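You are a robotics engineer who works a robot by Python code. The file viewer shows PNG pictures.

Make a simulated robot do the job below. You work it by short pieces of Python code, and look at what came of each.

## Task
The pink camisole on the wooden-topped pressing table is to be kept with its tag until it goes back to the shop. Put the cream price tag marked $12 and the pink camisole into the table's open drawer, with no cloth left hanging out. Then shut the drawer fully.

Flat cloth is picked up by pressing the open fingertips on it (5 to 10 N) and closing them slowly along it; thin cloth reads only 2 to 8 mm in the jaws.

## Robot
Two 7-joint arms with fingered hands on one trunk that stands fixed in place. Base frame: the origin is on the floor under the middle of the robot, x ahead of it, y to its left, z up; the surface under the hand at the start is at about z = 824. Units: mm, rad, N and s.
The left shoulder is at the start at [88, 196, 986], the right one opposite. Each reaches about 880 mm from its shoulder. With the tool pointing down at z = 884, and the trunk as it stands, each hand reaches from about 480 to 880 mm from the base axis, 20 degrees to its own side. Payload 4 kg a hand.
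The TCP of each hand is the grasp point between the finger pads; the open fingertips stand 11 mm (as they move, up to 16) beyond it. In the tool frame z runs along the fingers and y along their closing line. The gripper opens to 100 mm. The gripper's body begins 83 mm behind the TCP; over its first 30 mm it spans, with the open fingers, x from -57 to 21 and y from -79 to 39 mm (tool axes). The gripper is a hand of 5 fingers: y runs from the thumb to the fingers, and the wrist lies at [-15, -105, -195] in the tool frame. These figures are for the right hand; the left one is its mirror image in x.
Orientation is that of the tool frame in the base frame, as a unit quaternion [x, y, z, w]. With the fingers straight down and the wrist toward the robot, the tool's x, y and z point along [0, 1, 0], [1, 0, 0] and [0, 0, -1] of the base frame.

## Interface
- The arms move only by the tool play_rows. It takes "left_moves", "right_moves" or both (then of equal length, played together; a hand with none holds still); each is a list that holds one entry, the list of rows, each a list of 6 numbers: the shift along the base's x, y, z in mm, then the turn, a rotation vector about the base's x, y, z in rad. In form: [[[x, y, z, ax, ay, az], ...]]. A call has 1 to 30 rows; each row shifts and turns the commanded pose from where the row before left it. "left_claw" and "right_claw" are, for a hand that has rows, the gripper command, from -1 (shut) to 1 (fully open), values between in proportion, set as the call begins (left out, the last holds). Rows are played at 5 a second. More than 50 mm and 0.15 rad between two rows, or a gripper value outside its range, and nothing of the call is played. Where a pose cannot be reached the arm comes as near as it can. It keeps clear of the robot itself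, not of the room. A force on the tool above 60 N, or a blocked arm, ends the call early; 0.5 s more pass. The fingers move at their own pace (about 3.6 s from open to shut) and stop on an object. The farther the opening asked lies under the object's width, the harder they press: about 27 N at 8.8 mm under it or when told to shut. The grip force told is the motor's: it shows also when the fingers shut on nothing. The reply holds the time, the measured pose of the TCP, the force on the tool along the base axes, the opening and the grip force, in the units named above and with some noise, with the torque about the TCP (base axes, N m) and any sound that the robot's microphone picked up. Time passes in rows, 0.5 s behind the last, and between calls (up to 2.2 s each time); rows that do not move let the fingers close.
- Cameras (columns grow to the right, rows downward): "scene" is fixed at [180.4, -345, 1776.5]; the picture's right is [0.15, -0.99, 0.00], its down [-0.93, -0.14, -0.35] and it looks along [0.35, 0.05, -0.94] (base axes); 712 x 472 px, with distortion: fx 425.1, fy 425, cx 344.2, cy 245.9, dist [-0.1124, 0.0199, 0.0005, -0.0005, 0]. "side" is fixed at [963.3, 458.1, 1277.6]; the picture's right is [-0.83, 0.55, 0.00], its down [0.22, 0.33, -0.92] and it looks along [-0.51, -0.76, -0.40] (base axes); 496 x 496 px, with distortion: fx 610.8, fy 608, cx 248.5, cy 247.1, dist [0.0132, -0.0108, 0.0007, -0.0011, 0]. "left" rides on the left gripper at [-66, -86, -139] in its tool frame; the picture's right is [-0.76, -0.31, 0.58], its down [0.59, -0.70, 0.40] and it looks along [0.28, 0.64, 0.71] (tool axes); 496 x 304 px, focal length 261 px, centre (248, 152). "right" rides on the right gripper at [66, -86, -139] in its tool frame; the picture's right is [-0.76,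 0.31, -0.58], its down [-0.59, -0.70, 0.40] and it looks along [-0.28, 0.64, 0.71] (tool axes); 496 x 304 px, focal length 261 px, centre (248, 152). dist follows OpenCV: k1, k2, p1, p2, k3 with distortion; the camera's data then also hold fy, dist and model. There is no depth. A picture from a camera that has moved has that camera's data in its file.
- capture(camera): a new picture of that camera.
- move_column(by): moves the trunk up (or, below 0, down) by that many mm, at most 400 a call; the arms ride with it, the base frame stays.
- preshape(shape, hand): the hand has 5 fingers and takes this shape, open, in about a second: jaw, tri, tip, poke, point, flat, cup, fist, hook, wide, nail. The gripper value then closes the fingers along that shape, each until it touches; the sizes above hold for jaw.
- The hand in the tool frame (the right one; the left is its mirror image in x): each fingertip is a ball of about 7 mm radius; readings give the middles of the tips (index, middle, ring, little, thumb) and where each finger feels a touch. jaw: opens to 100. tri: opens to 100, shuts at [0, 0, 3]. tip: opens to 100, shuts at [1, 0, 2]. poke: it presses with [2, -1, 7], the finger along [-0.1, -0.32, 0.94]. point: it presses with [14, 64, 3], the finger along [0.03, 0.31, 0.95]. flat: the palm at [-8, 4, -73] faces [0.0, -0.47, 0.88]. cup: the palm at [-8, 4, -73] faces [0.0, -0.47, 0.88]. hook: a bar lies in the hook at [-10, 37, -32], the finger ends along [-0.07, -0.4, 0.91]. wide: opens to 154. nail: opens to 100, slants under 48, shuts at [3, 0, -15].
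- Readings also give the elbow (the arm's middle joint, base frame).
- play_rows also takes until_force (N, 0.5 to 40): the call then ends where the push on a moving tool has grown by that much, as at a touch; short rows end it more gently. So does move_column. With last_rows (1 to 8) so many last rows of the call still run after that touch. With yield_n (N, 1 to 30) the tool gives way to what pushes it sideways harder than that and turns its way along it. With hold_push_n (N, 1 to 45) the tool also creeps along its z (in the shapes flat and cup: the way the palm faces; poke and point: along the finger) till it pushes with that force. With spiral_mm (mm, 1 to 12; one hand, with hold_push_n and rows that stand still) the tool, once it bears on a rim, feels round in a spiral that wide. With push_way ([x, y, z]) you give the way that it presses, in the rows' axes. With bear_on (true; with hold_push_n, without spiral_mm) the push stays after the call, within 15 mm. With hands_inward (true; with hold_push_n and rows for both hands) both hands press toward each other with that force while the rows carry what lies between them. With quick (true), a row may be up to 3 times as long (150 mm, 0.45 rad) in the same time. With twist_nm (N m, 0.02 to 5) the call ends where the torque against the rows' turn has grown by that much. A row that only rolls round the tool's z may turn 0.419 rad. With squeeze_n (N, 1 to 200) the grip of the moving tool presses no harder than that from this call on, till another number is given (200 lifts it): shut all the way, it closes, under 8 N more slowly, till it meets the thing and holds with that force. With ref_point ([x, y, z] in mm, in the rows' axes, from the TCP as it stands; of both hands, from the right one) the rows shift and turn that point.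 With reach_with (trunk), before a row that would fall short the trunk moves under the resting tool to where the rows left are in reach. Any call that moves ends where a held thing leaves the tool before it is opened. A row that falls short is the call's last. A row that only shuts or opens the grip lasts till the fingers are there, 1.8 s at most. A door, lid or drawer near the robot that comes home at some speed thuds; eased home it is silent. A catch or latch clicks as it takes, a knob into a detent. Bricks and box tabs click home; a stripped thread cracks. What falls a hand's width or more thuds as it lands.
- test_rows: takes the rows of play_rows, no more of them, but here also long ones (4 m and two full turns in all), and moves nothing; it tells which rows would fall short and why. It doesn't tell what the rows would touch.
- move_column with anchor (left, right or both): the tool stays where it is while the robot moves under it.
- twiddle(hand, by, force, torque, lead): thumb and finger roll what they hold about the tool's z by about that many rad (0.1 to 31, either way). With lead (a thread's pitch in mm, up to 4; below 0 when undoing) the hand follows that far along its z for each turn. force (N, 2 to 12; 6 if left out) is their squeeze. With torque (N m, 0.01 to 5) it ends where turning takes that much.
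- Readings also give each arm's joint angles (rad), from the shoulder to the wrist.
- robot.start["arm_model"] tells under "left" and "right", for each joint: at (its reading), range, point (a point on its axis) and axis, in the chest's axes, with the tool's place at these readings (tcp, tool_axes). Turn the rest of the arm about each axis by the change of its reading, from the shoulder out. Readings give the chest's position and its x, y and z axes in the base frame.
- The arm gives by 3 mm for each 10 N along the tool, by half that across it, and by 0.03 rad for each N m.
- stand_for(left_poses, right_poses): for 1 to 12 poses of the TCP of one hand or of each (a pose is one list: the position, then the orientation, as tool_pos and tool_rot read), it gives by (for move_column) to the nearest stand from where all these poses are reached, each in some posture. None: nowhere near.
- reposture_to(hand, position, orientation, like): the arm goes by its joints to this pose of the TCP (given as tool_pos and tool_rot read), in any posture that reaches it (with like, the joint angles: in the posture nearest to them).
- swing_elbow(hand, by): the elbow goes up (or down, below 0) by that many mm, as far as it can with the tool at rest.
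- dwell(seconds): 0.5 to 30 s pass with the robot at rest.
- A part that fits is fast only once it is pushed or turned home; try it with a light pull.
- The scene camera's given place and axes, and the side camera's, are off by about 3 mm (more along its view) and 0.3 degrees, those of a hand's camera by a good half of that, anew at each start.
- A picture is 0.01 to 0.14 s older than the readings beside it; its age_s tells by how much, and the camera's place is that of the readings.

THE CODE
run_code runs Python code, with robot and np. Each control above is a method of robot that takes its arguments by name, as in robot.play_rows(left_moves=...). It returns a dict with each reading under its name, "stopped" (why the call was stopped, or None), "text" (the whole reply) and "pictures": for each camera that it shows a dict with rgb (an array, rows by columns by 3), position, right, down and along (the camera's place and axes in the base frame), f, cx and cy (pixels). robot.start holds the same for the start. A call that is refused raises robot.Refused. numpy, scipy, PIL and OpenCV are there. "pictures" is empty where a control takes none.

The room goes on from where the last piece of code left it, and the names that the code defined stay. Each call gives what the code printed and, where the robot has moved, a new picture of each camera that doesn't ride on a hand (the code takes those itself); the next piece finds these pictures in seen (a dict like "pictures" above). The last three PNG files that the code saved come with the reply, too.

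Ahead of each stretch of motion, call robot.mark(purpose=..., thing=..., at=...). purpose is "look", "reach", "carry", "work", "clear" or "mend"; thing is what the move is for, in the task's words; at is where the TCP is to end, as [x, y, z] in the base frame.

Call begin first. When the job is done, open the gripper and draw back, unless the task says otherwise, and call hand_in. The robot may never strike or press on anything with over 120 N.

Request:
begin()

```text
The code runs in /workdir/runs/start0.
time_s: 0.0
left_tool_pos: [552.1, -9.9, 1099.5]
left_tool_rot: [0.708, 0.707, 0.0, 0.0]
left_ft_force: [0.0, 0.5, -0.4]
left_ft_torque: [0.02, -0.03, 0.02]
left_width: 99.9
left_grasp_force: 0.1
left_shape: jaw
left_fingertips: [[-6.1, 55.5, -0.5], [10.9, 57.1, 4.2], [26.9, 57.2, 0.1], [43.2, 54.2, -20.8], [-0.2, -58.3, 3.5]]
left_joint angles: [2.121, 0.257, -1.021, 1.571, 1.22, -2.011, 1.147]
left_elbow: [404.7, 258.0, 1107.6]
right_tool_pos: [371.2, -409.9, 1024.4]
right_tool_rot: [0.707, 0.707, 0.0, 0.001]
right_ft_force: [0.7, -0.7, -0.6]
right_ft_torque: [-0.03, 0.01, 0.03]
right_width: 99.7
right_grasp_force: 0.1
right_shape: jaw
right_fingertips: [[6.1, 55.7, 0.3], [-10.7, 56.8, 4.0], [-27.0, 57.2, -0.7], [-42.5, 53.0, -21.2], [-0.7, -58.2, 3.3]]
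right_joint angles: [0.236, 1.454, 0.969, 2.136, 1.667, -1.895, 0.494]
right_elbow: [103.8, -540.4, 970.8]
trunk travel left (down, up): [-187.0, 559.0]
chest position: [69.1, 0.2, 989.9]
chest axes: [[0.9733, 0.0, -0.2294], [0.0001, 1.0, 0.0001], [0.2294, -0.0002, 0.9733]]
at 0 s; pictures: scene, side
```

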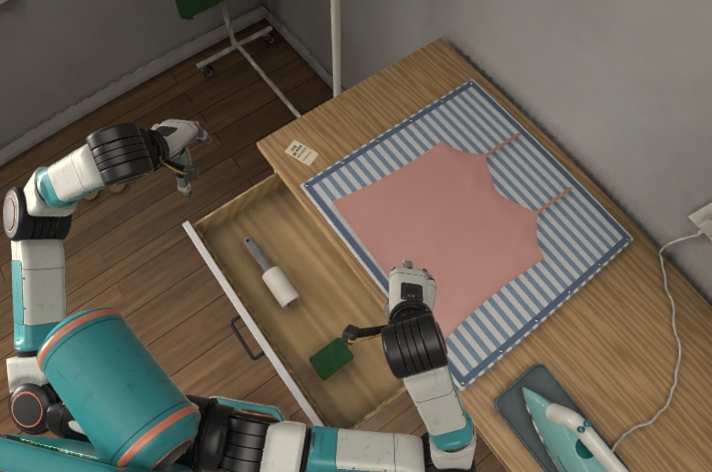

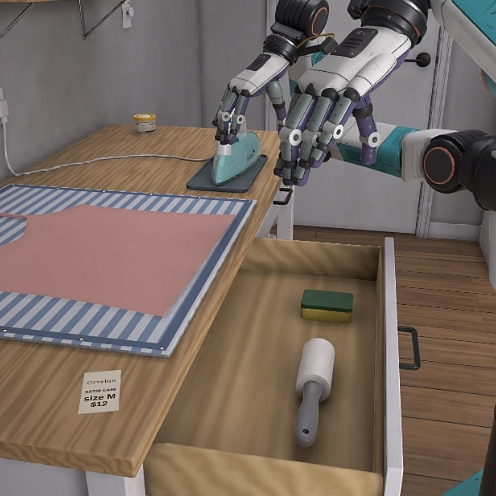

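```python
import cv2, json
from PIL import Image
print(robot.start.keys())
for k,v in robot.start['pictures'].items():
    print(k,{a:(b if a!='rgb' else b.shape) for a,b in v.items()})
print(robot.start['arm_model'])
print(robot.start['text'])
P={}
for c in ['scene','side','left','right']:
    r=robot.capture(camera=c)
    P[c]=r['pictures'][c]
    print(c,{a:(b if a!='rgb' else b.shape) for a,b in P[c].items()})
def save(img,name,s=2,box=None):
    if box is not None:
        img=img[box[1]:box[3],box[0]:box[2]]
    Image.fromarray(np.asarray(img).astype(np.uint8)).resize((int(img.shape[1]*s),int(img.shape[0]*s)),Image.LANCZOS).save(name)
save(P['scene']['rgb'],'a.png',2)
save(P['side']['rgb'],'b.png',2)
save(np.vstack([P['left']['rgb'],P['right']['rgb']]),'c.png',2)
```

```text
dict_keys(['stopped', 'text', 'time_s', 'left_tool_pos', 'left_tool_rot', 'left_ft_force', 'left_ft_torque', 'left_width', 'left_grasp_force', 'left_shape', 'left_fingertips', 'left_joint angles', 'left_elbow', 'right_tool_pos', 'right_tool_rot', 'right_ft_force', 'right_ft_torque', 'right_width', 'right_grasp_force', 'right_shape', 'right_fingertips', 'right_joint angles', 'right_elbow', 'trunk travel left (down, up)', 'chest position', 'chest axes', 'pictures', 'arm_model'])
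scene {'position': array([ 180.4, -345. , 1776.5]), 'right': array([ 0.1509, -0.9885,  0.    ]), 'down': array([-0.9255, -0.1413, -0.3514]), 'along': array([ 0.3474,  0.053 , -0.9362]), 'f': 425.1, 'cx': 344.2, 'cy': 245.9, 'fy': 425.0, 'dist': array([-0.1124,  0.0199,  0.0005, -0.0005,  0.    ]), 'model': 'radial', 'age_s': 0.025, 'rgb': (472, 712, 3)}
right {'position': array([ 284.2, -344. , 1164.8]), 'right': array([ 0.3063, -0.7567,  0.5776]), 'down': array([-0.7034, -0.5887, -0.3984]), 'along': array([ 0.6415, -0.2842, -0.7126]), 'f': 260.9, 'cx': 248.0, 'cy': 152.0, 'age_s': 0.021, 'rgb': (304, 496, 3)}
left {'position': array([ 466.6,  -77.2, 1238.9]), 'right': array([-0.3072, -0.7571, -0.5767]), 'down': array([-0.7028,  0.589 , -0.3989]), 'along': array([ 0.6417,  0.2827, -0.7129]), 'f': 260.9, 'cx': 248.0, 'cy': 152.0, 'age_s': 0.025, 'rgb': (304, 496, 3)}
side {'position': array([ 963.3,  458.1, 1277.6]), 'right': array([-0.8325,  0.554 ,  0.    ]), 'down': array([ 0.2229,  0.3349, -0.9155]), 'along': array([-0.5072, -0.7622, -0.4023]), 'f': 610.8, 'cx': 248.5, 'cy': 247.1, 'fy': 608.0, 'dist': array([ 0.0132, -0.0108,  0.0007, -0.0011,  0.    ]), 'model': 'radial', 'age_s': 0.045, 'rgb': (496, 496, 3)}
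{'left': {'at': [2.1204, 0.25639, -1.02137, 1.57132, 1.22051, -2.0101, 1.14738], 'range': [[-1.15192, 2.96706], [-0.40143, 2.56563], [-2.56563, 2.56563], [0.03491, 2.51327], [-2.86234, 2.86234], [-2.00713, 2.00713], [-3.00197, 3.00197]], 'point': [[19.5, 125.4, 0.2], [19.5, 196.3, 0.2], [104.4, 222.4, 52.3], [299.8, 258.3, 190.7], [315.9, 182.3, 262.7], [296.7, 4.6, 382.9], [339.0, 4.6, 347.7]], 'axis': [[0.0, -1.0, 0.0001], [-0.5228, 0.0001, 0.8525], [-0.8246, -0.2536, -0.5057], [0.5587, -0.5052, -0.6577], [0.0891, 0.825, -0.558], [-0.5828, -0.4111, -0.7009], [-0.7689, 0.0, 0.6393]], 'slides': [False, False, False, False, False, False, False], 'tcp': [443.8, -10.4, 217.3], 'tool_axes': [[-0.0002, 1.0, -0.0002], [0.9733, 0.0002, 0.2294], [0.2294, -0.0002, -0.9733]]}, 'right': {'at': [0.23632, 1.45316, 0.96953, 2.13541, 1.66609, -1.8956, 0.49375], 'range': [[-1.15192, 2.96706], [-0.40143, 2.56563], [-2.56563, 2.56563], [0.03491, 2.51327], [-2.86234, 2.86234], [-2.00713, 2.00713], [-3.00197, 3.00197]], 'point': [[19.5, -125.1, 0.2], [19.5, -196.0, 0.3], [22.3, -298.3, -11.5], [39.8, -539.8, -10.6], [75.5, -521.3, 87.3], [137.5, -424.4, 269.5], [179.8, -424.5, 234.3]], 'axis': [[0.0, -1.0, 0.0001], [-0.9721, 0.0, -0.2345], [0.0275, -0.9931, -0.114], [-0.9334, -0.0663, 0.3528], [0.2876, 0.4498, 0.8456], [0.3026, -0.8803, 0.3653], [0.7694, -0.0006, -0.6388]], 'slides': [False, False, False, False, False, False, False], 'tcp': [284.7, -409.6, 103.9], 'tool_axes': [[0.0001, 1.0, -0.0007], [0.9732, 0.0, 0.2301], [0.2301, -0.0007, -0.9732]]}}
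time_s: 0.0
left_tool_pos: [552.1, -9.9, 1099.5]
left_tool_rot: [0.708, 0.707, 0.0, 0.0]
left_ft_force: [0.0, 0.5, -0.4]
left_ft_torque: [0.02, -0.03, 0.02]
left_width: 99.9
left_grasp_force: 0.1
left_shape: jaw
left_fingertips: [[-6.1, 55.5, -0.5], [10.9, 57.1, 4.2], [26.9, 57.2, 0.1], [43.2, 54.2, -20.8], [-0.2, -58.3, 3.5]]
left_joint angles: [2.121, 0.257, -1.021, 1.571, 1.22, -2.011, 1.147]
left_elbow: [404.7, 258.0, 1107.6]
right_tool_pos: [371.2, -409.9, 1024.4]
right_tool_rot: [0.707, 0.707, 0.0, 0.001]
right_ft_force: [0.7, -0.7, -0.6]
right_ft_torque: [-0.03, 0.01, 0.03]
right_width: 99.7
right_grasp_force: 0.1
right_shape: jaw
right_fingertips: [[6.1, 55.7, 0.3], [-10.7, 56.8, 4.0], [-27.0, 57.2, -0.7], [-42.5, 53.0, -21.2], [-0.7, -58.2, 3.3]]
right_joint angles: [0.236, 1.454, 0.969, 2.136, 1.667, -1.895, 0.494]
right_elbow: [103.8, -540.4, 970.8]
trunk travel left (down, up): [-187.0, 559.0]
chest position: [69.1, 0.2, 989.9]
chest axes: [[0.9733, 0.0, -0.2294], [0.0001, 1.0, 0.0001], [0.2294, -0.0002, 0.9733]]
scene {'position': array([ 180.4, -345. , 1776.5]), 'right': array([ 0.1509, -0.9885,  0.    ]), 'down': array([-0.9255, -0.1413, -0.3514]), 'along': array([ 0.3474,  0.053 , -0.9362]), 'f': 425.1, 'cx': 344.2, 'cy': 245.9, 'fy': 425.0, 'dist': array([-0.1124,  0.0199,  0.0005, -0.0005,  0.    ]), 'model': 'radial', 'age_s': 0.025, 'rgb': (472, 712, 3)}
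side {'position': array([ 963.3,  458.1, 1277.6]), 'right': array([-0.8325,  0.554 ,  0.    ]), 'down': array([ 0.2229,  0.3349, -0.9155]), 'along': array([-0.5072, -0.7622, -0.4023]), 'f': 610.8, 'cx': 248.5, 'cy': 247.1, 'fy': 608.0, 'dist': array([ 0.0132, -0.0108,  0.0007, -0.0011,  0.    ]), 'model': 'radial', 'age_s': 0.045, 'rgb': (496, 496, 3)}
left {'position': array([ 466.6,  -77.2, 1238.9]), 'right': array([-0.3072, -0.7571, -0.5767]), 'down': array([-0.7028,  0.589 , -0.3989]), 'along': array([ 0.6417,  0.2827, -0.7129]), 'f': 260.9, 'cx': 248.0, 'cy': 152.0, 'age_s': 0.025, 'rgb': (304, 496, 3)}
right {'position': array([ 284.2, -344. , 1164.8]), 'right': array([ 0.3063, -0.7567,  0.5776]), 'down': array([-0.7034, -0.5887, -0.3984]), 'along': array([ 0.6415, -0.2842, -0.7126]), 'f': 260.9, 'cx': 248.0, 'cy': 152.0, 'age_s': 0.021, 'rgb': (304, 496, 3)}
at 0 s; pictures: a.png, b.png, c.png
```

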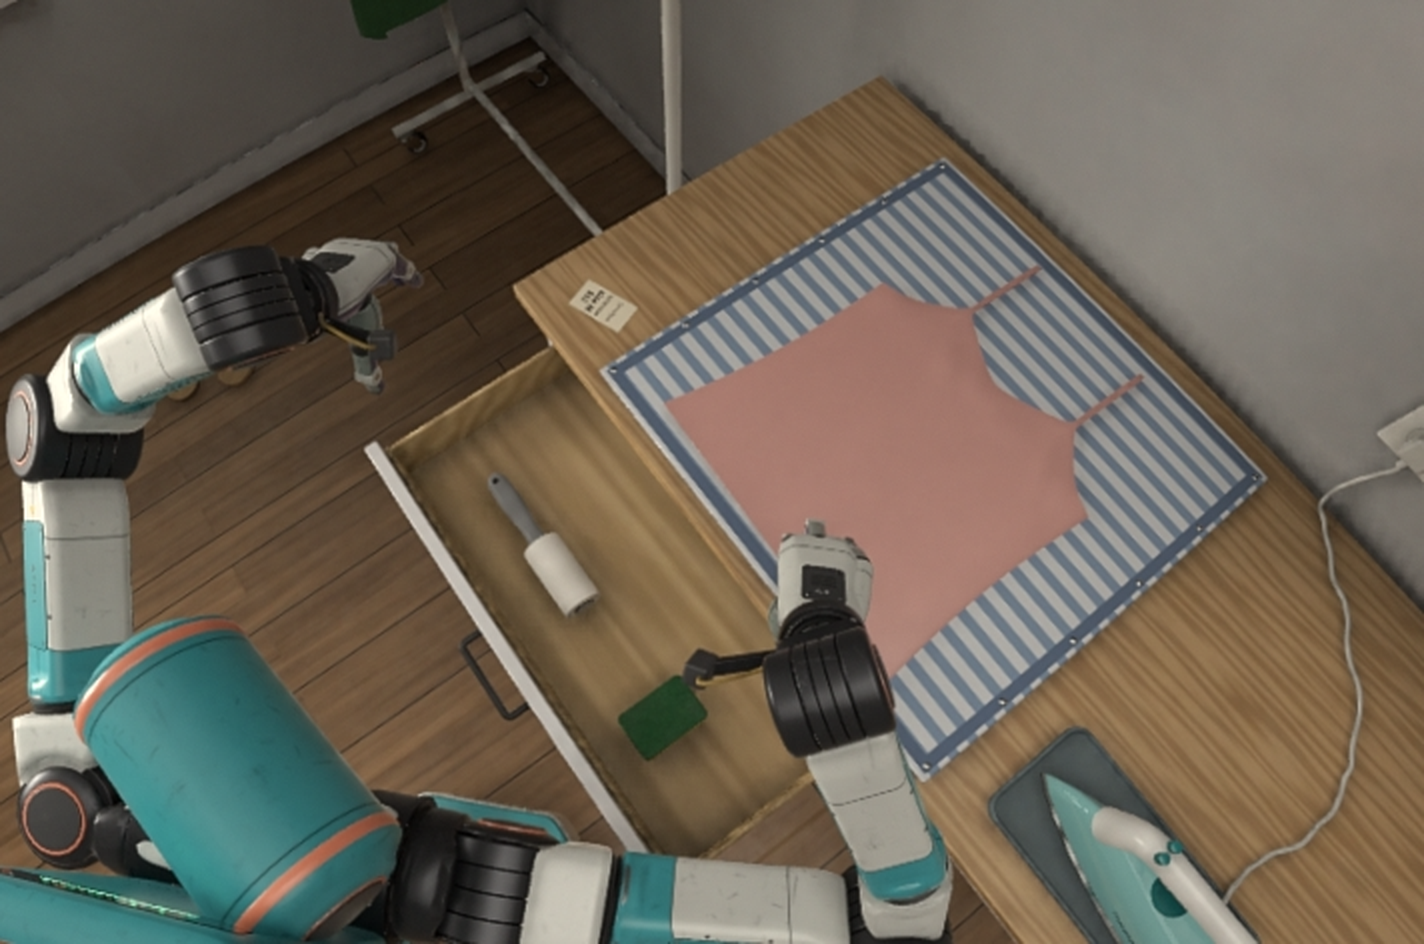

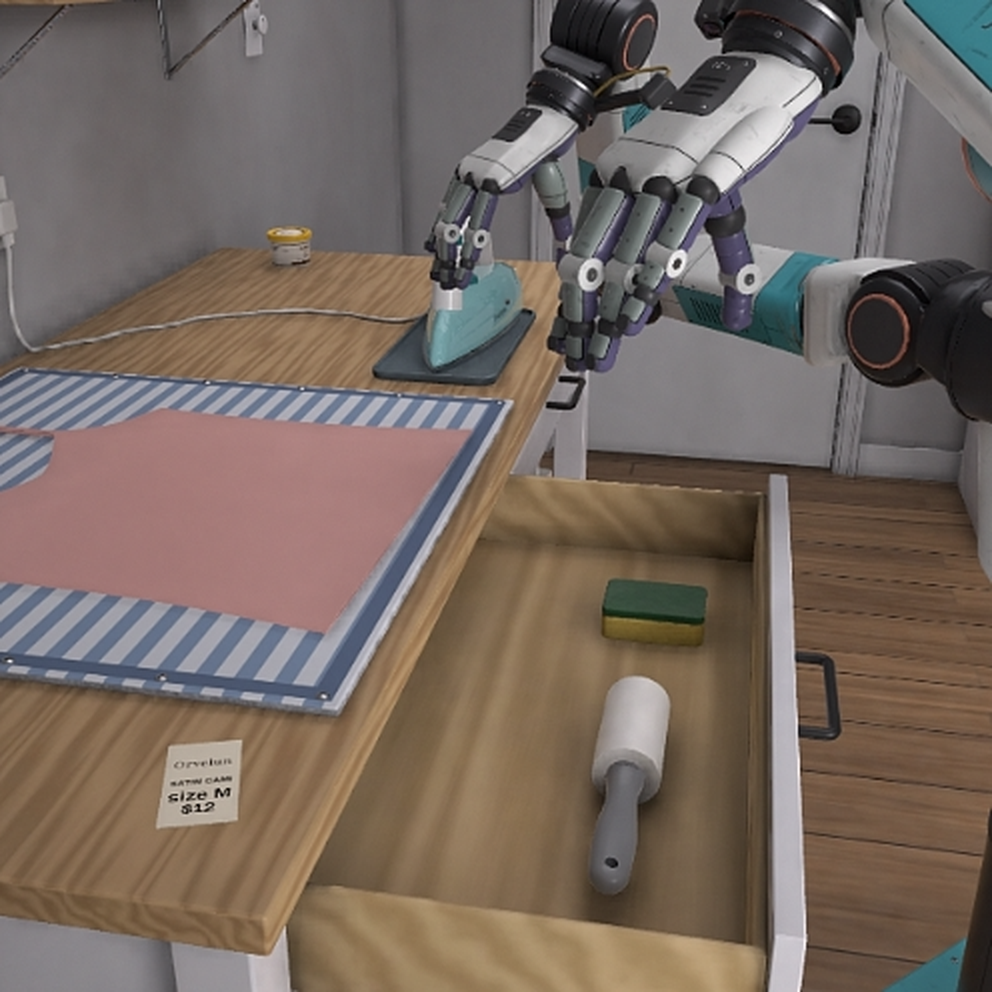

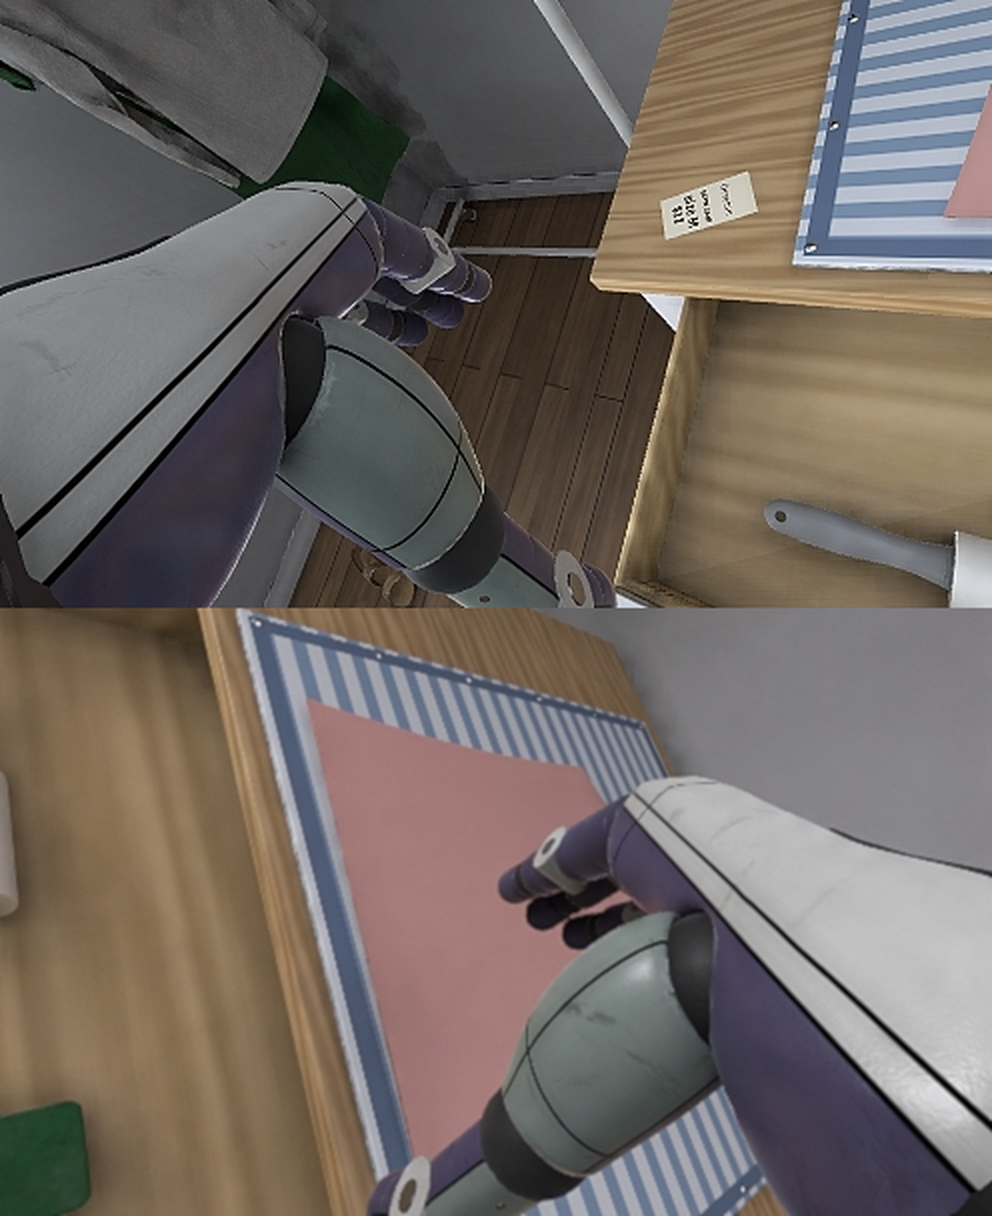

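```python
from scipy.spatial.transform import Rotation as Rot
np.set_printoptions(precision=1,suppress=True)
def camK(c):
    return np.array([[c['f'],0,c['cx']],[0,c.get('fy',c['f']),c['cy']],[0,0,1.]]), np.array(c.get('dist',np.zeros(5)),float)
def camR(c):
    return np.array([c['right'],c['down'],c['along']],float)
def ray(c,uv):
    K,d=camK(c)
    p=cv2.undistortPointsIter(np.array([[uv]],float),K,d,None,None,(3,100,1e-9))[0,0]
    v=camR(c).T@np.array([p[0],p[1],1.]); return np.array(c['position'],float),v/np.linalg.norm(v)
def onz(c,uv,z):
    o,v=ray(c,uv); return o+v*(z-o[2])/v[2]
def proj(c,p):
    K,d=camK(c)
    q=(np.atleast_2d(p)-c['position'])@camR(c).T
    return cv2.projectPoints(q.astype(float),np.zeros(3),np.zeros(3),K,d)[0][:,0,:]
def tri(*obs):
    A=np.zeros((3,3));b=np.zeros(3);rs=[]
    for c,uv in obs:
        o,v=ray(c,uv);M=np.eye(3)-np.outer(v,v);A+=M;b+=M@o;rs.append((o,M))
    p=np.linalg.solve(A,b)
    return p,[round(float(np.linalg.norm(M@(p-o))),1) for o,M in rs]
def zoom(c,box,s,name,pts=None,step=20):
    img=c['rgb'][box[1]:box[3],box[0]:box[2]]
    im=cv2.resize(np.ascontiguousarray(img),None,fx=s,fy=s,interpolation=cv2.INTER_CUBIC)
    f=lambda u,v:(int(round((u-box[0]+.5)*s-.5)),int(round((v-box[1]+.5)*s-.5)))
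    for u in range((box[0]//step+1)*step,box[2],step):
        x=f(u,0)[0];cv2.line(im,(x,0),(x,8),(255,255,0),1);cv2.putText(im,str(u),(x-12,20),0,0.4,(255,255,0),1)
    for v in range((box[1]//step+1)*step,box[3],step):
        y=f(0,v)[1];cv2.line(im,(0,y),(8,y),(255,255,0),1);cv2.putText(im,str(v),(10,y+4),0,0.4,(255,255,0),1)
    if pts is not None:
        for u,v in pts: cv2.circle(im,f(u,v),3,(255,0,0),1)
    Image.fromarray(im).save(name)
S,D,L,Rr=P['scene'],P['side'],P['left'],P['right']
h=lambda u,v:((u+.5)/2-.5,(v+.5)/2-.5)
print('table corner',tri((S,h(513,287)),(D,h(266,921)),(L,h(591,279))))
print('pad corner',tri((S,h(601,371)),(D,h(339,710)),(L,h(795,263))))
print('pad pin',tri((S,h(614,371)),(D,h(323,695)),(L,h(811,247)),(Rr,h(257,623-608))))
print('pad corner r',tri((S,h(925,777)),(D,h(513,401))))
print('cami hem L',tri((S,h(667,403)),(D,h(325,632)),(L,h(946,216)),(Rr,h(307,699-608))))
print('tag',tri((S,h(569,298)),(D,h(237,821)),(L,h(668,239))))
print('tag',tri((S,h(589,279)),(D,h(156,828)),(L,h(660,201))))
print('tag',tri((S,h(637,310)),(D,h(169,745)),(L,h(749,172))))
print('tag',tri((S,h(617,332)),(D,h(242,740)),(L,h(758,210))))
zoom(S,(170,120,370,320),5,'a.png')
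zoom(D,(40,330,240,496),5,'b.png')
zoom(L,(280,40,496,304),4,'c.png')
```

```text
table corner (array([790.7, -15.3, 821.2]), [1.7, 0.7, 1.0])
pad corner (array([ 677.4, -157.1,  829.5]), [0.6, 0.1, 0.5])
pad pin (array([ 679.1, -173.1,  831.7]), [1.1, 2.0, 1.3, 2.1])
pad corner r (array([ 245.5, -591.1,  832.3]), [0.8, 0.8])
cami hem L (array([ 642.8, -244.9,  833.3]), [2.1, 1.4, 1.0, 2.4])
tag (array([775.1, -95.1, 825.8]), [4.1, 1.3, 3.4])
tag (array([ 814.4, -113.7,  825. ]), [0.6, 0.5, 0.3])
tag (array([ 778.8, -186.1,  824. ]), [2.8, 2.5, 0.6])
tag (array([ 739.8, -166.9,  825. ]), [1.7, 0.9, 1.0])
at 0 s; pictures: a.png, b.png, c.png
```

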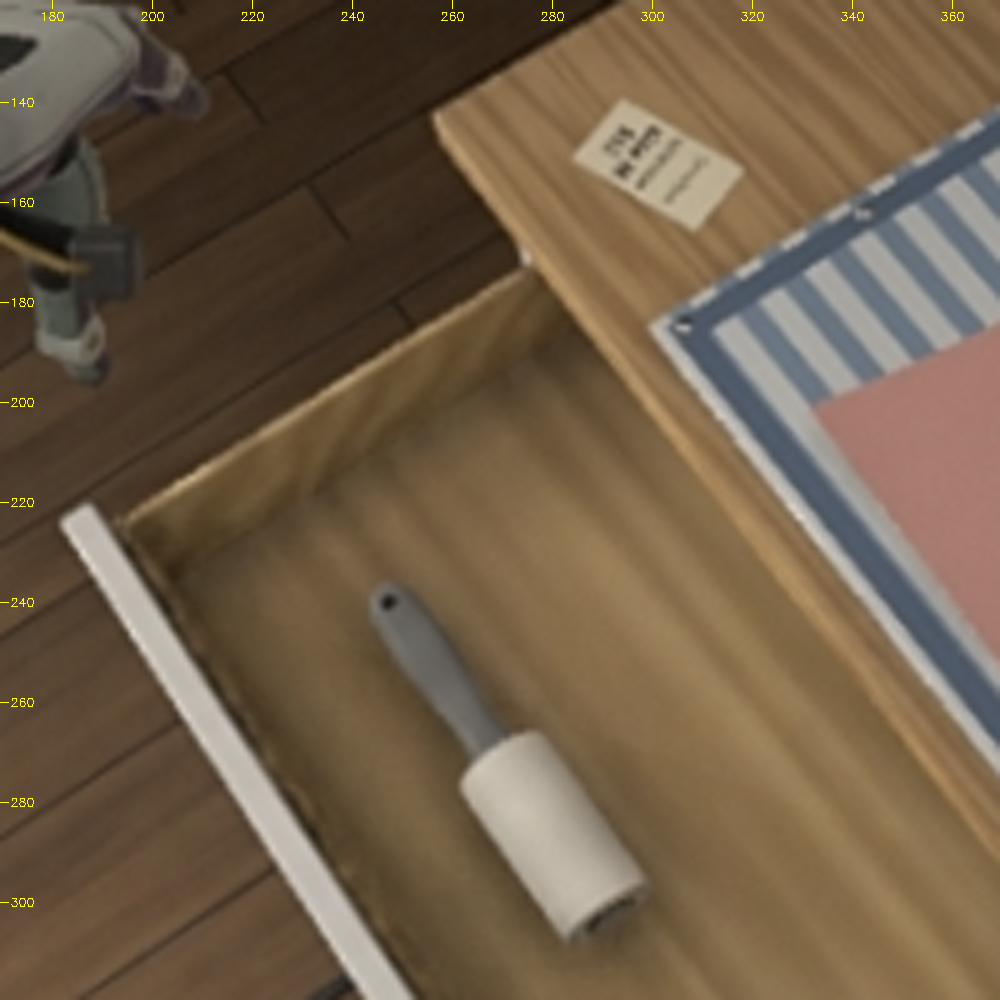

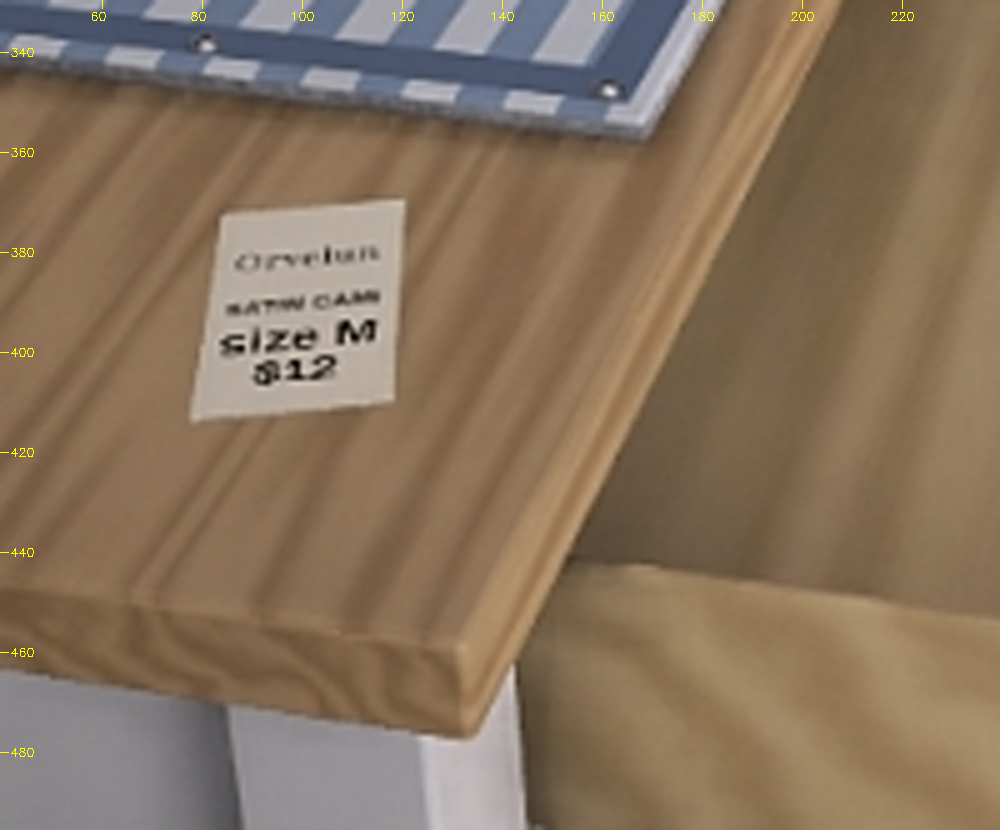

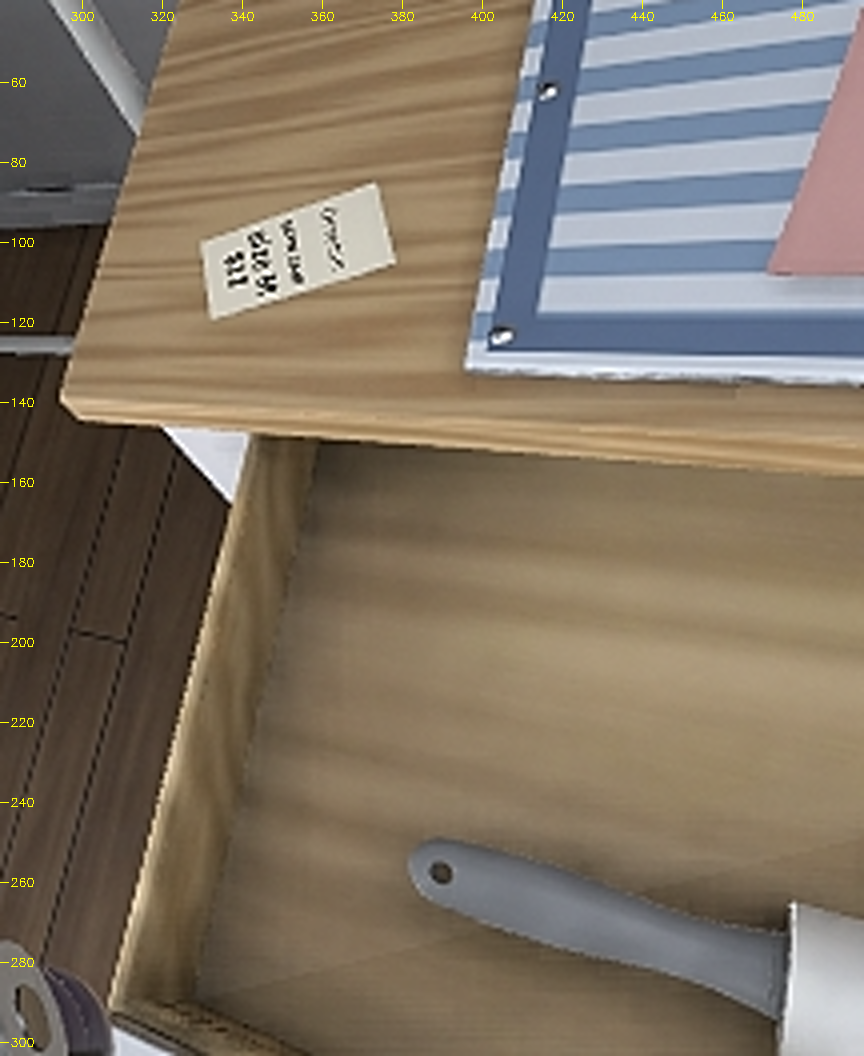

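```python
zoom(D,(220,200,440,496),3,'a.png')
zoom(S,(200,280,480,472),4,'b.png')
zoom(S,(320,60,650,390),3,'c.png')
for uv in [(256.5,143),(300,198.5),(360,277),(475,430),(441,39)]:
    print(uv,onz(S,uv,824))
for uv in [(131,459),(201,330),(40,447)]:
    print(uv,onz(D,uv,824))
for uv in [(295,139),(400,145),(490,149.5),(326,40)]:
    print(uv,onz(L,uv,824))
```

```text
(256.5, 143) [788.4 -15.7 824. ]
(300, 198.5) [ 642.5 -162.5  824. ]
(360, 277) [ 462.8 -339.2  824. ]
(475, 430) [ 164.2 -627.7  824. ]
(441, 39) [1246.1 -481.6  824. ]
(131, 459) [793.2 -15.4 824. ]
(201, 330) [ 608.6 -195.7  824. ]
(40, 447) [865.6 -85.1 824. ]
(295, 139) [790.1 -16.3 824. ]
(400, 145) [ 659.1 -146.8  824. ]
(490, 149.5) [ 587.8 -219.   824. ]
(326, 40) [ 961.4 -191.4  824. ]
at 0 s; pictures: a.png, b.png, c.png
```

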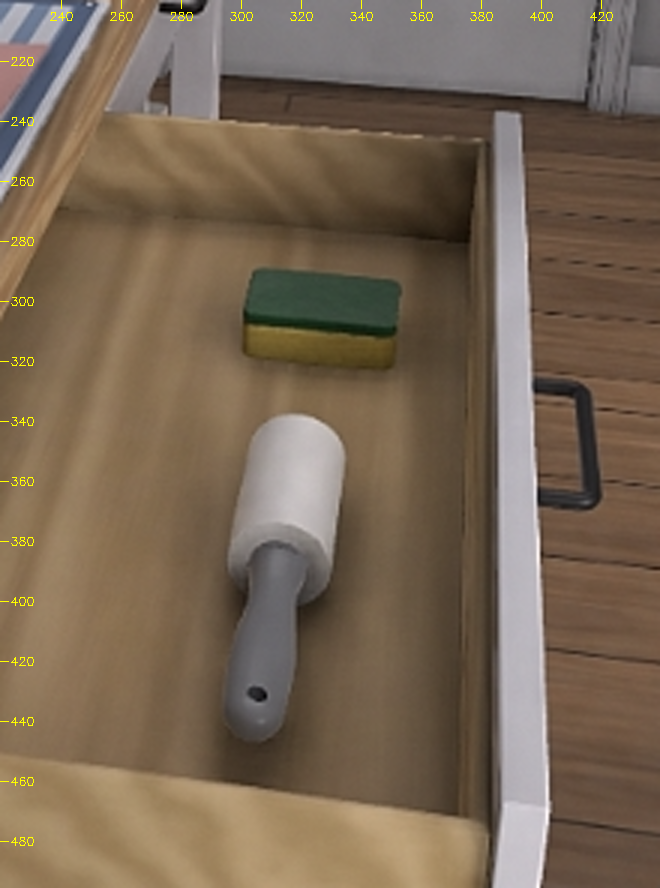

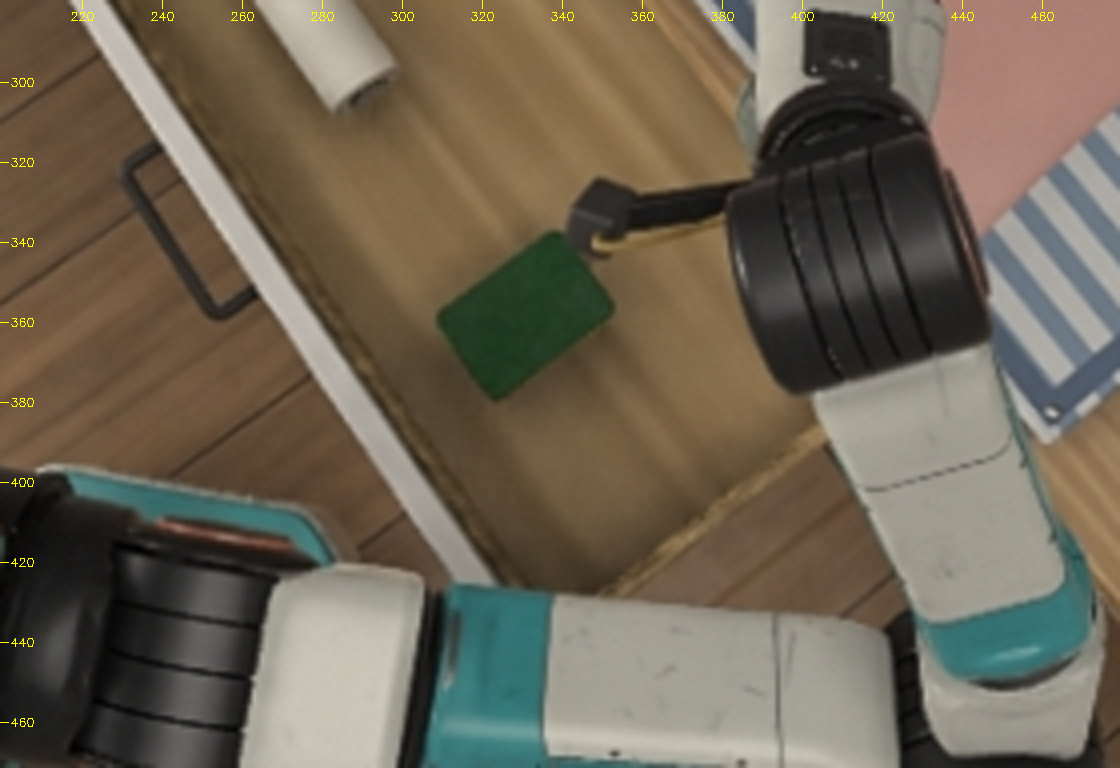

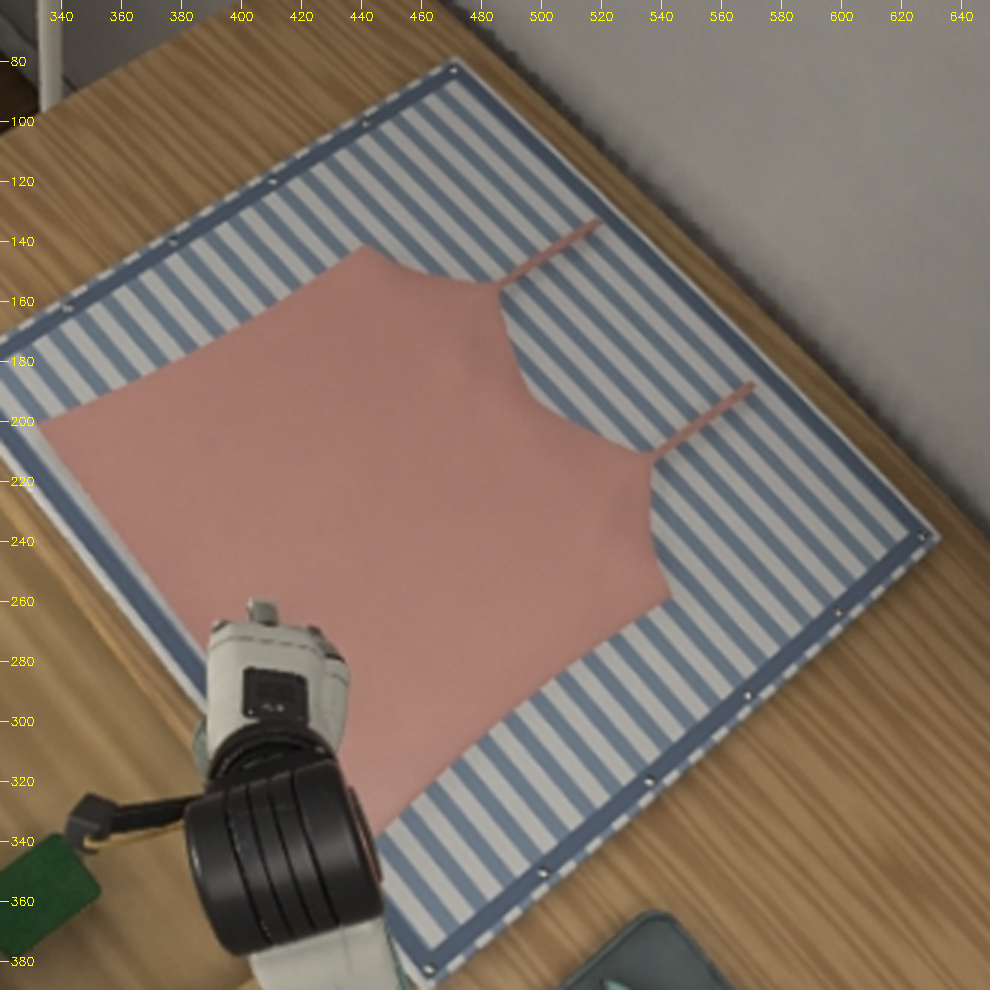

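```python
O=np.array([790.5,-15.5,0]);U=np.array([-1,-1,0])/2**.5;V=np.array([1,-1,0])/2**.5;Z=np.array([0,0,1.])
TF=np.array([U,V,Z])
def T(p): return TF@(np.array(p,float)-O)
def B(u,v=None,z=None):
    if v is None: u,v,z=u
    return O+U*u+V*v+Z*z
def tt(n,*o):
    p,e=tri(*o);print(n,T(p),e)
tt('front top L outer',(S,(181.5,224)),(D,(403,467)))
tt('front top L inner',(S,(187.5,220)),(D,(387,466.5)))
tt('side top/front L',(S,(194,223)),(D,(380,473)),(L,(307,292)))
tt('floor corner FL',(S,(204,235)),(L,(328.5,288)))
tt('roller hole',(S,(247,240)),(D,(305,430.5)),(L,(389.5,257.5)))
tt('sponge top a',(S,(308.5,358.5)),(D,(352,309)))
tt('sponge top b',(S,(323,380)),(D,(353,293)))
tt('sponge top c',(S,(353,357)),(D,(304,288.5)))
tt('sponge top d',(S,(338,336.5)),(D,(301,304)))
tt('handle L',(S,(231,323)),(D,(417,366.5)))
tt('handle R',(S,(254,358)),(D,(413,328)))
for z in [690,700,710,720]:
    print(z,'floor FR',T(onz(D,(376,280),z)),'floor R back',T(onz(D,(241,269),z)),'sponge bottom',T(onz(D,(351,321.5),z)),T(onz(D,(301,317),z)))
for z in [770,780,790,800]:
    print(z,'R wall top',T(onz(D,(380,246.5),z)),T(onz(D,(255,237.5),z)),T(onz(S,(352,426),z)),T(onz(S,(404,387),z)), 'front R',T(onz(D,(393,237),z)))
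    print(z,'L wall top',T(onz(D,(155,441),z)),T(onz(S,(274,173),z)),T(onz(L,(343,149),z)))
for n,uv in dict(hemL=(333,201),armL=(441,141),strapL0=(486,155),strapL1=(519,134),neck=(497,192),strapR0=(537,213),strapR1=(571,188),armR=(543,258),sideR=(445,338),waistL=(390,174),waistR=(490,297)).items():
    p=onz(S,uv,832);print(n,T(p),p)
print('hemR',T(onz(D,h(469,431),832)))
for uv in [(284,151),(294.3,139),(318.6,153.7),(309,166)]: print('tag S',T(onz(S,uv,824.5)))
for uv in [(118.3,409.5),(77.5,413.7),(84,372.3),(120.6,369.3)]: print('tag D',T(onz(D,uv,824.5)))
for uv in [(332.4,119.5),(329.5,100),(373.4,85),(378.4,105.2)]: print('tag L',T(onz(L,uv,824.5)))
print('table underside', [T(onz(D,(133.5,477),z)) for z in (795,800,805)])
print('robot',T([0,0,0]),T([88,196,986]),T([88,-196,986]))
print('hands',T(robot.start['left_tool_pos']),T(robot.start['right_tool_pos']))
```

```text
front top L outer [  73.2 -277.9  795.2] [2.0, 2.0]
front top L inner [  71.8 -260.5  794. ] [1.4, 1.4]
side top/front L [  79.7 -254.5  776.6] [1.4, 1.4, 2.8]
floor corner FL [  86.5 -249.   703.5] [3.2, 3.2]
roller hole [ 182.4 -161.7  733.5] [2.4, 1.8, 0.7]
sponge top a [ 530.3 -206.3  728.4] [0.4, 0.4]
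sponge top b [ 592.1 -206.4  729. ] [1.4, 1.4]
sponge top c [ 590.8 -114.8  729.5] [3.3, 3.3]
sponge top d [ 529.4 -115.6  729. ] [2.5, 2.5]
handle L [ 349.7 -311.4  741. ] [1.3, 1.3]
handle R [ 455.4 -309.9  745.5] [1.6, 1.6]
690 floor FR [ 736.1 -249.9  690. ] floor R back [732.2  43.1 690. ] sponge bottom [ 551.2 -205.7  690. ] [ 549.3 -112.   690. ]
700 floor FR [ 715.8 -249.3  700. ] floor R back [712.   38.8 700. ] sponge bottom [ 534.  -205.8  700. ] [ 532.2 -113.8  700. ]
710 floor FR [ 695.4 -248.7  710. ] floor R back [691.7  34.4 710. ] sponge bottom [ 516.9 -205.9  710. ] [ 515.  -115.5  710. ]
720 floor FR [ 675.1 -248.   720. ] floor R back [671.5  30.1 720. ] sponge bottom [ 499.7 -206.1  720. ] [ 497.9 -117.2  720. ]
770 R wall top [ 732.2 -251.5  770. ] [728.6  11.3 770. ] [ 714.5 -213.6  770. ] [717.4 -68.2 770. ] front R [ 789.8 -278.7  770. ]
770 L wall top [ 86.1  10.3 770. ] [ 76.   -2.9 770. ] [ 78.3   8.7 770. ]
780 R wall top [ 708.8 -250.8  780. ] [705.2   6.9 780. ] [ 714.  -213.4  780. ] [716.9 -69.5 780. ] front R [ 765.2 -277.4  780. ]
780 L wall top [ 75.4   5.9 780. ] [ 81.9  -4.9 780. ] [ 82.5   4.6 780. ]
790 R wall top [ 685.4 -250.   790. ] [681.9   2.4 790. ] [ 713.5 -213.3  790. ] [716.3 -70.8 790. ] front R [ 740.7 -276.1  790. ]
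790 L wall top [ 64.7   1.5 790. ] [ 87.7  -6.8 790. ] [ 86.6   0.4 790. ]
800 R wall top [ 661.9 -249.2  800. ] [658.5  -2.  800. ] [ 713.  -213.1  800. ] [715.8 -72.1 800. ] front R [ 716.1 -274.8  800. ]
800 L wall top [ 54.   -2.8 800. ] [ 93.6  -8.8 800. ] [ 90.8  -3.7 800. ]
hemL [266.7  59.6 832. ] [ 644.1 -246.2  832. ]
armL [291.2 394.9 832. ] [ 863.8 -500.7  832. ]
strapL0 [393.8 464.  832. ] [ 840.1 -622.1  832. ]
strapL1 [398.3 586.9 832. ] [ 923.9 -712.2  832. ]
neck [490.6 410.6 832. ] [ 733.9 -652.8  832. ]
strapR0 [594.1 453.5 832. ] [ 691.1 -756.3  832. ]
strapR1 [598.2 581.7 832. ] [ 778.9 -849.8  832. ]
armR [687.4 379.1 832. ] [ 572.5 -769.7  832. ]
sideR [687.1  62.6 832. ] [ 348.9 -545.6  832. ]
waistL [290.2 221.5 832. ] [ 741.9 -377.3  832. ]
waistR [679.1 207.9 832. ] [ 457.3 -642.7  832. ]
hemR [691.9  48.  832. ]
tag S [ 67.4  43.8 824.5]
tag S [ 52.2  86.5 824.5]
tag S [128.7 112.2 824.5]
tag S [144.6  70.7 824.5]
tag D [ 69.3  45.1 824.5]
tag D [ 53.4  87.5 824.5]
tag D [129.1 115.3 824.5]
tag D [144.1  72.9 824.5]
tag L [ 67.7  44.1 824.5]
tag L [ 51.3  87.3 824.5]
tag L [126.7 114.  824.5]
tag L [142.5  71.7 824.5]
table underside [array([  2.7,   3.2, 795. ]), array([ -2.1,   1. , 800. ]), array([ -6.8,  -1.3, 805. ])]
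robot [ 548.  -569.9    0. ] [ 347.2 -646.3  986. ] [ 624.4 -369.1  986. ]
hands [ 164.6 -172.5 1099.5] [ 575.4  -17.6 1024.4]
at 0 s; pictures: none, as the robot has not moved
```

```python
from scipy.interpolate import PchipInterpolator, CubicSpline
from scipy.spatial.transform import RotationSpline, Slerp
def ori(head,th,roll=0):
    # head: deg CCW from +V ; th: tilt of the fingers forward from straight down; roll about the heading
    a=np.radians(head);t=np.radians(th)
    hd=V*np.cos(a)-U*np.sin(a)
    y=hd*np.cos(t)+Z*np.sin(t); z=hd*np.sin(t)-Z*np.cos(t); x=np.cross(y,z)
    return Rot.from_rotvec(hd*np.radians(roll))*Rot.from_matrix(np.array([x,y,z]).T)
last=dict(robot.start)
def pose(hand): return np.array(last[hand+'_tool_pos'],float),Rot.from_quat(last[hand+'_tool_rot'])
def path(wps,step=40,astep=0.12,n=None,ease=True):
    ps=np.array([w[0] for w in wps]);rs=Rot.concatenate([w[1] for w in wps])
    d=[max(np.linalg.norm(ps[i+1]-ps[i])/step,(rs[i+1]*rs[i].inv()).magnitude()/astep,1e-3) for i in range(len(ps)-1)]
    s=np.r_[0,np.cumsum(d)]
    fp=PchipInterpolator(s,(ps-O)@TF.T);rv=(rs*rs[0].inv()).as_rotvec();fr=PchipInterpolator(s,rv)
    m=n or max(2,int(np.ceil(s[-1]))+(2 if ease else 0))
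    while True:
        w=np.ones(m)
        if ease and m>=4: w[0]=w[-1]=.35;w[1]=w[-2]=.75
        t=np.r_[0,np.cumsum(w)]/w.sum()*s[-1]
        pp=fp(t)@TF+O;rr=Rot.from_rotvec(fr(t))*rs[0]
        rows=np.c_[np.diff(pp,axis=0),(rr[1:]*rr[:-1].inv()).as_rotvec()]
        if np.linalg.norm(rows[:,:3],axis=1).max()<49.5 and np.linalg.norm(rows[:,3:],axis=1).max()<.148: break
        m+=1
    return rows.tolist()
def tips(hand,r=None):
    r=r or last
    p=np.array(r[hand+'_tool_pos']);R=Rot.from_quat(r[hand+'_tool_rot'])
    return np.array([T(p+R.apply(t)) for t in r[hand+'_fingertips']])
def show(r,hand):
    print('t',r['time_s'],'stopped',r['stopped'])
    print(' T',T(r[hand+'_tool_pos']),'F(uvz)',TF@np.array(r[hand+'_ft_force']),'w',r[hand+'_width'],'g',r[hand+'_grasp_force'],'q',r[hand+'_joint angles'],'elbow',T(r[hand+'_elbow']))
    for k in r:
        if k not in robot.start: print(' ',k,r[k])
def play(hand,rows,claw=None,**kw):
    global last
    a={hand+'_moves':[rows]}
    if claw is not None:a[hand+'_claw']=claw
    r=robot.play_rows(**a,**kw);last=r;show(r,hand);return r
def test(hand,wps):
    rows=[np.r_[wps[i+1][0]-wps[i][0],(wps[i+1][1]*wps[i][1].inv()).as_rotvec()].tolist() for i in range(len(wps)-1)]
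    r=robot.test_rows(**{hand+'_moves':[rows]});print(r['text']);return r
ft=np.array(robot.start['left_fingertips'])
for roll in (-7,0,7):
    R=ori(19.6,42,roll);print(roll,(R.apply(ft)@TF.T))
R1=ori(19.6,42,6)
mid=(ft[0]+ft[1])/2
p1=B(96,85,831.5)-R1.apply(mid)
R2=ori(0,42,6)
wl=[pose('left'),(p1+Z*30,R1),(p1,R1),(B(130,0,824),R2),(B(140,-40,870),R2),(B(165,-75,730),ori(0,18)),(B(165,-90,900),ori(0,18)),(B(230,-330,880),ori(0,30)),(B(260,-310,750),ori(0,45)),(B(260,0,750),ori(0,55))]
r=test('left',wl);print(r.keys())
wr=[pose('right'),(B(485,280,880),ori(0,0)),(B(485,280,840),ori(0,0)),(B(485,250,1190),ori(0,20)),(B(220,-100,1190),ori(30,20)),(B(220,-100,1020),ori(30,20)),(B(500,-90,750),ori(30,0))]
r=test('right',wr)
```

```text
-7 [[-12.3  39.   38. ]
 [-29.4  37.6  33.5]
 [-43.8  29.6  34.6]
 [-55.2   8.3  46.1]
 [ 18.7 -36.8 -41.3]]
0 [[ -8.   40.6  37.5]
 [-25.4  39.   35.1]
 [-39.6  31.1  38.2]
 [-49.5  10.3  51.7]
 [ 13.9 -38.5 -41.6]]
7 [[ -3.7  42.1  36.5]
 [-21.3  40.4  36.2]
 [-35.   32.7  41.2]
 [-43.3  12.6  56.6]
 [  9.2 -40.2 -41.3]]
left hand would fall short: row 7, 8, 9 (row 7: joint 4 at its end (1 is at the shoulder); short by 81.0 mm and 0.052 rad; another posture of the arm reaches the last pose; with reach_with the robot looks for a place from which the rows are in reach)
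left fingertips at the last pose, as now bent (base frame): [[624.0, -227.0, 796.0], [639.0, -218.0, 795.0], [649.0, -204.0, 798.0], [646.0, -179.0, 807.0], [584.0, -178.0, 701.0]]
dict_keys(['stopped', 'text', 'left hand would fall short', 'left fingertips at the last pose, as now bent (base frame)', 'pictures'])
right hand would fall short: row 4, 5, 6 (row 4: the arm would meet the other arm; short by 59.0 mm and 0.07 rad; the last pose is in reach with the trunk moved by 100.0 mm; with reach_with the robot looks for a place from which the rows are in reach)
right fingertips at the last pose, as now bent (base frame): [[427.0, -314.0, 752.0], [424.0, -331.0, 748.0], [420.0, -347.0, 752.0], [412.0, -360.0, 773.0], [316.0, -290.0, 749.0]]
at 0 s; pictures: scene, side
```

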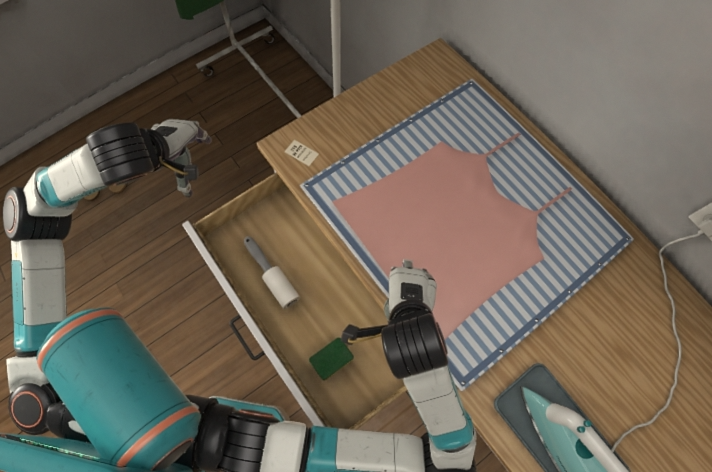

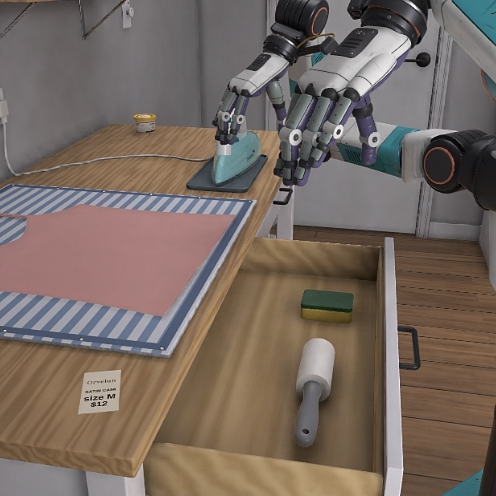

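```python
pl,Rl=pose('left')
tp=pl+Rl.apply(ft)
zoom(D,(260,10,440,200),5,'a.png',proj(D,tp))
zoom(S,(130,100,230,210),8,'b.png',proj(S,tp),10)
zoom(L,(60,60,360,304),3,'c.png',proj(L,tp))
def onx(c,uv,x=0):
    o,v=ray(c,uv);o=Rl.inv().apply(o-pl);v=Rl.inv().apply(v);return o+v*(x-o[0])/v[0]
for uv in [(724,318),(720,280),(710,245),(705,215),(712,200),(750,215),(755,260)]:
    print(uv,onx(D,h(*uv)))
for uv in [(325,318),(380,330),(440,380),(482,480),(520,525),(560,552),(280,480),(410,580)]:
    print(uv,onx(L,h(*uv)))
```

```text
(724, 318) [  0.  -47.4  -0.2]
(720, 280) [  0.  -42.3 -21.8]
(710, 245) [  0.  -33.3 -41.6]
(705, 215) [  0.  -28.4 -57.7]
(712, 200) [  0.  -32.5 -64.9]
(750, 215) [  0.  -60.5 -54.3]
(755, 260) [  0.  -67.  -29.4]
(325, 318) [  0.    3.7 -73.7]
(380, 330) [  0.    9.2 -54.9]
(440, 380) [  0.    0.3 -33.5]
(482, 480) [  0.  -30.  -27.9]
(520, 525) [  0.  -40.7 -16.5]
(560, 552) [  0.  -46.7  -0. ]
(280, 480) [  0.  -40.4 -87.9]
(410, 580) [  0.  -55.4 -61.8]
at 0 s; pictures: a.png, b.png, c.png
```

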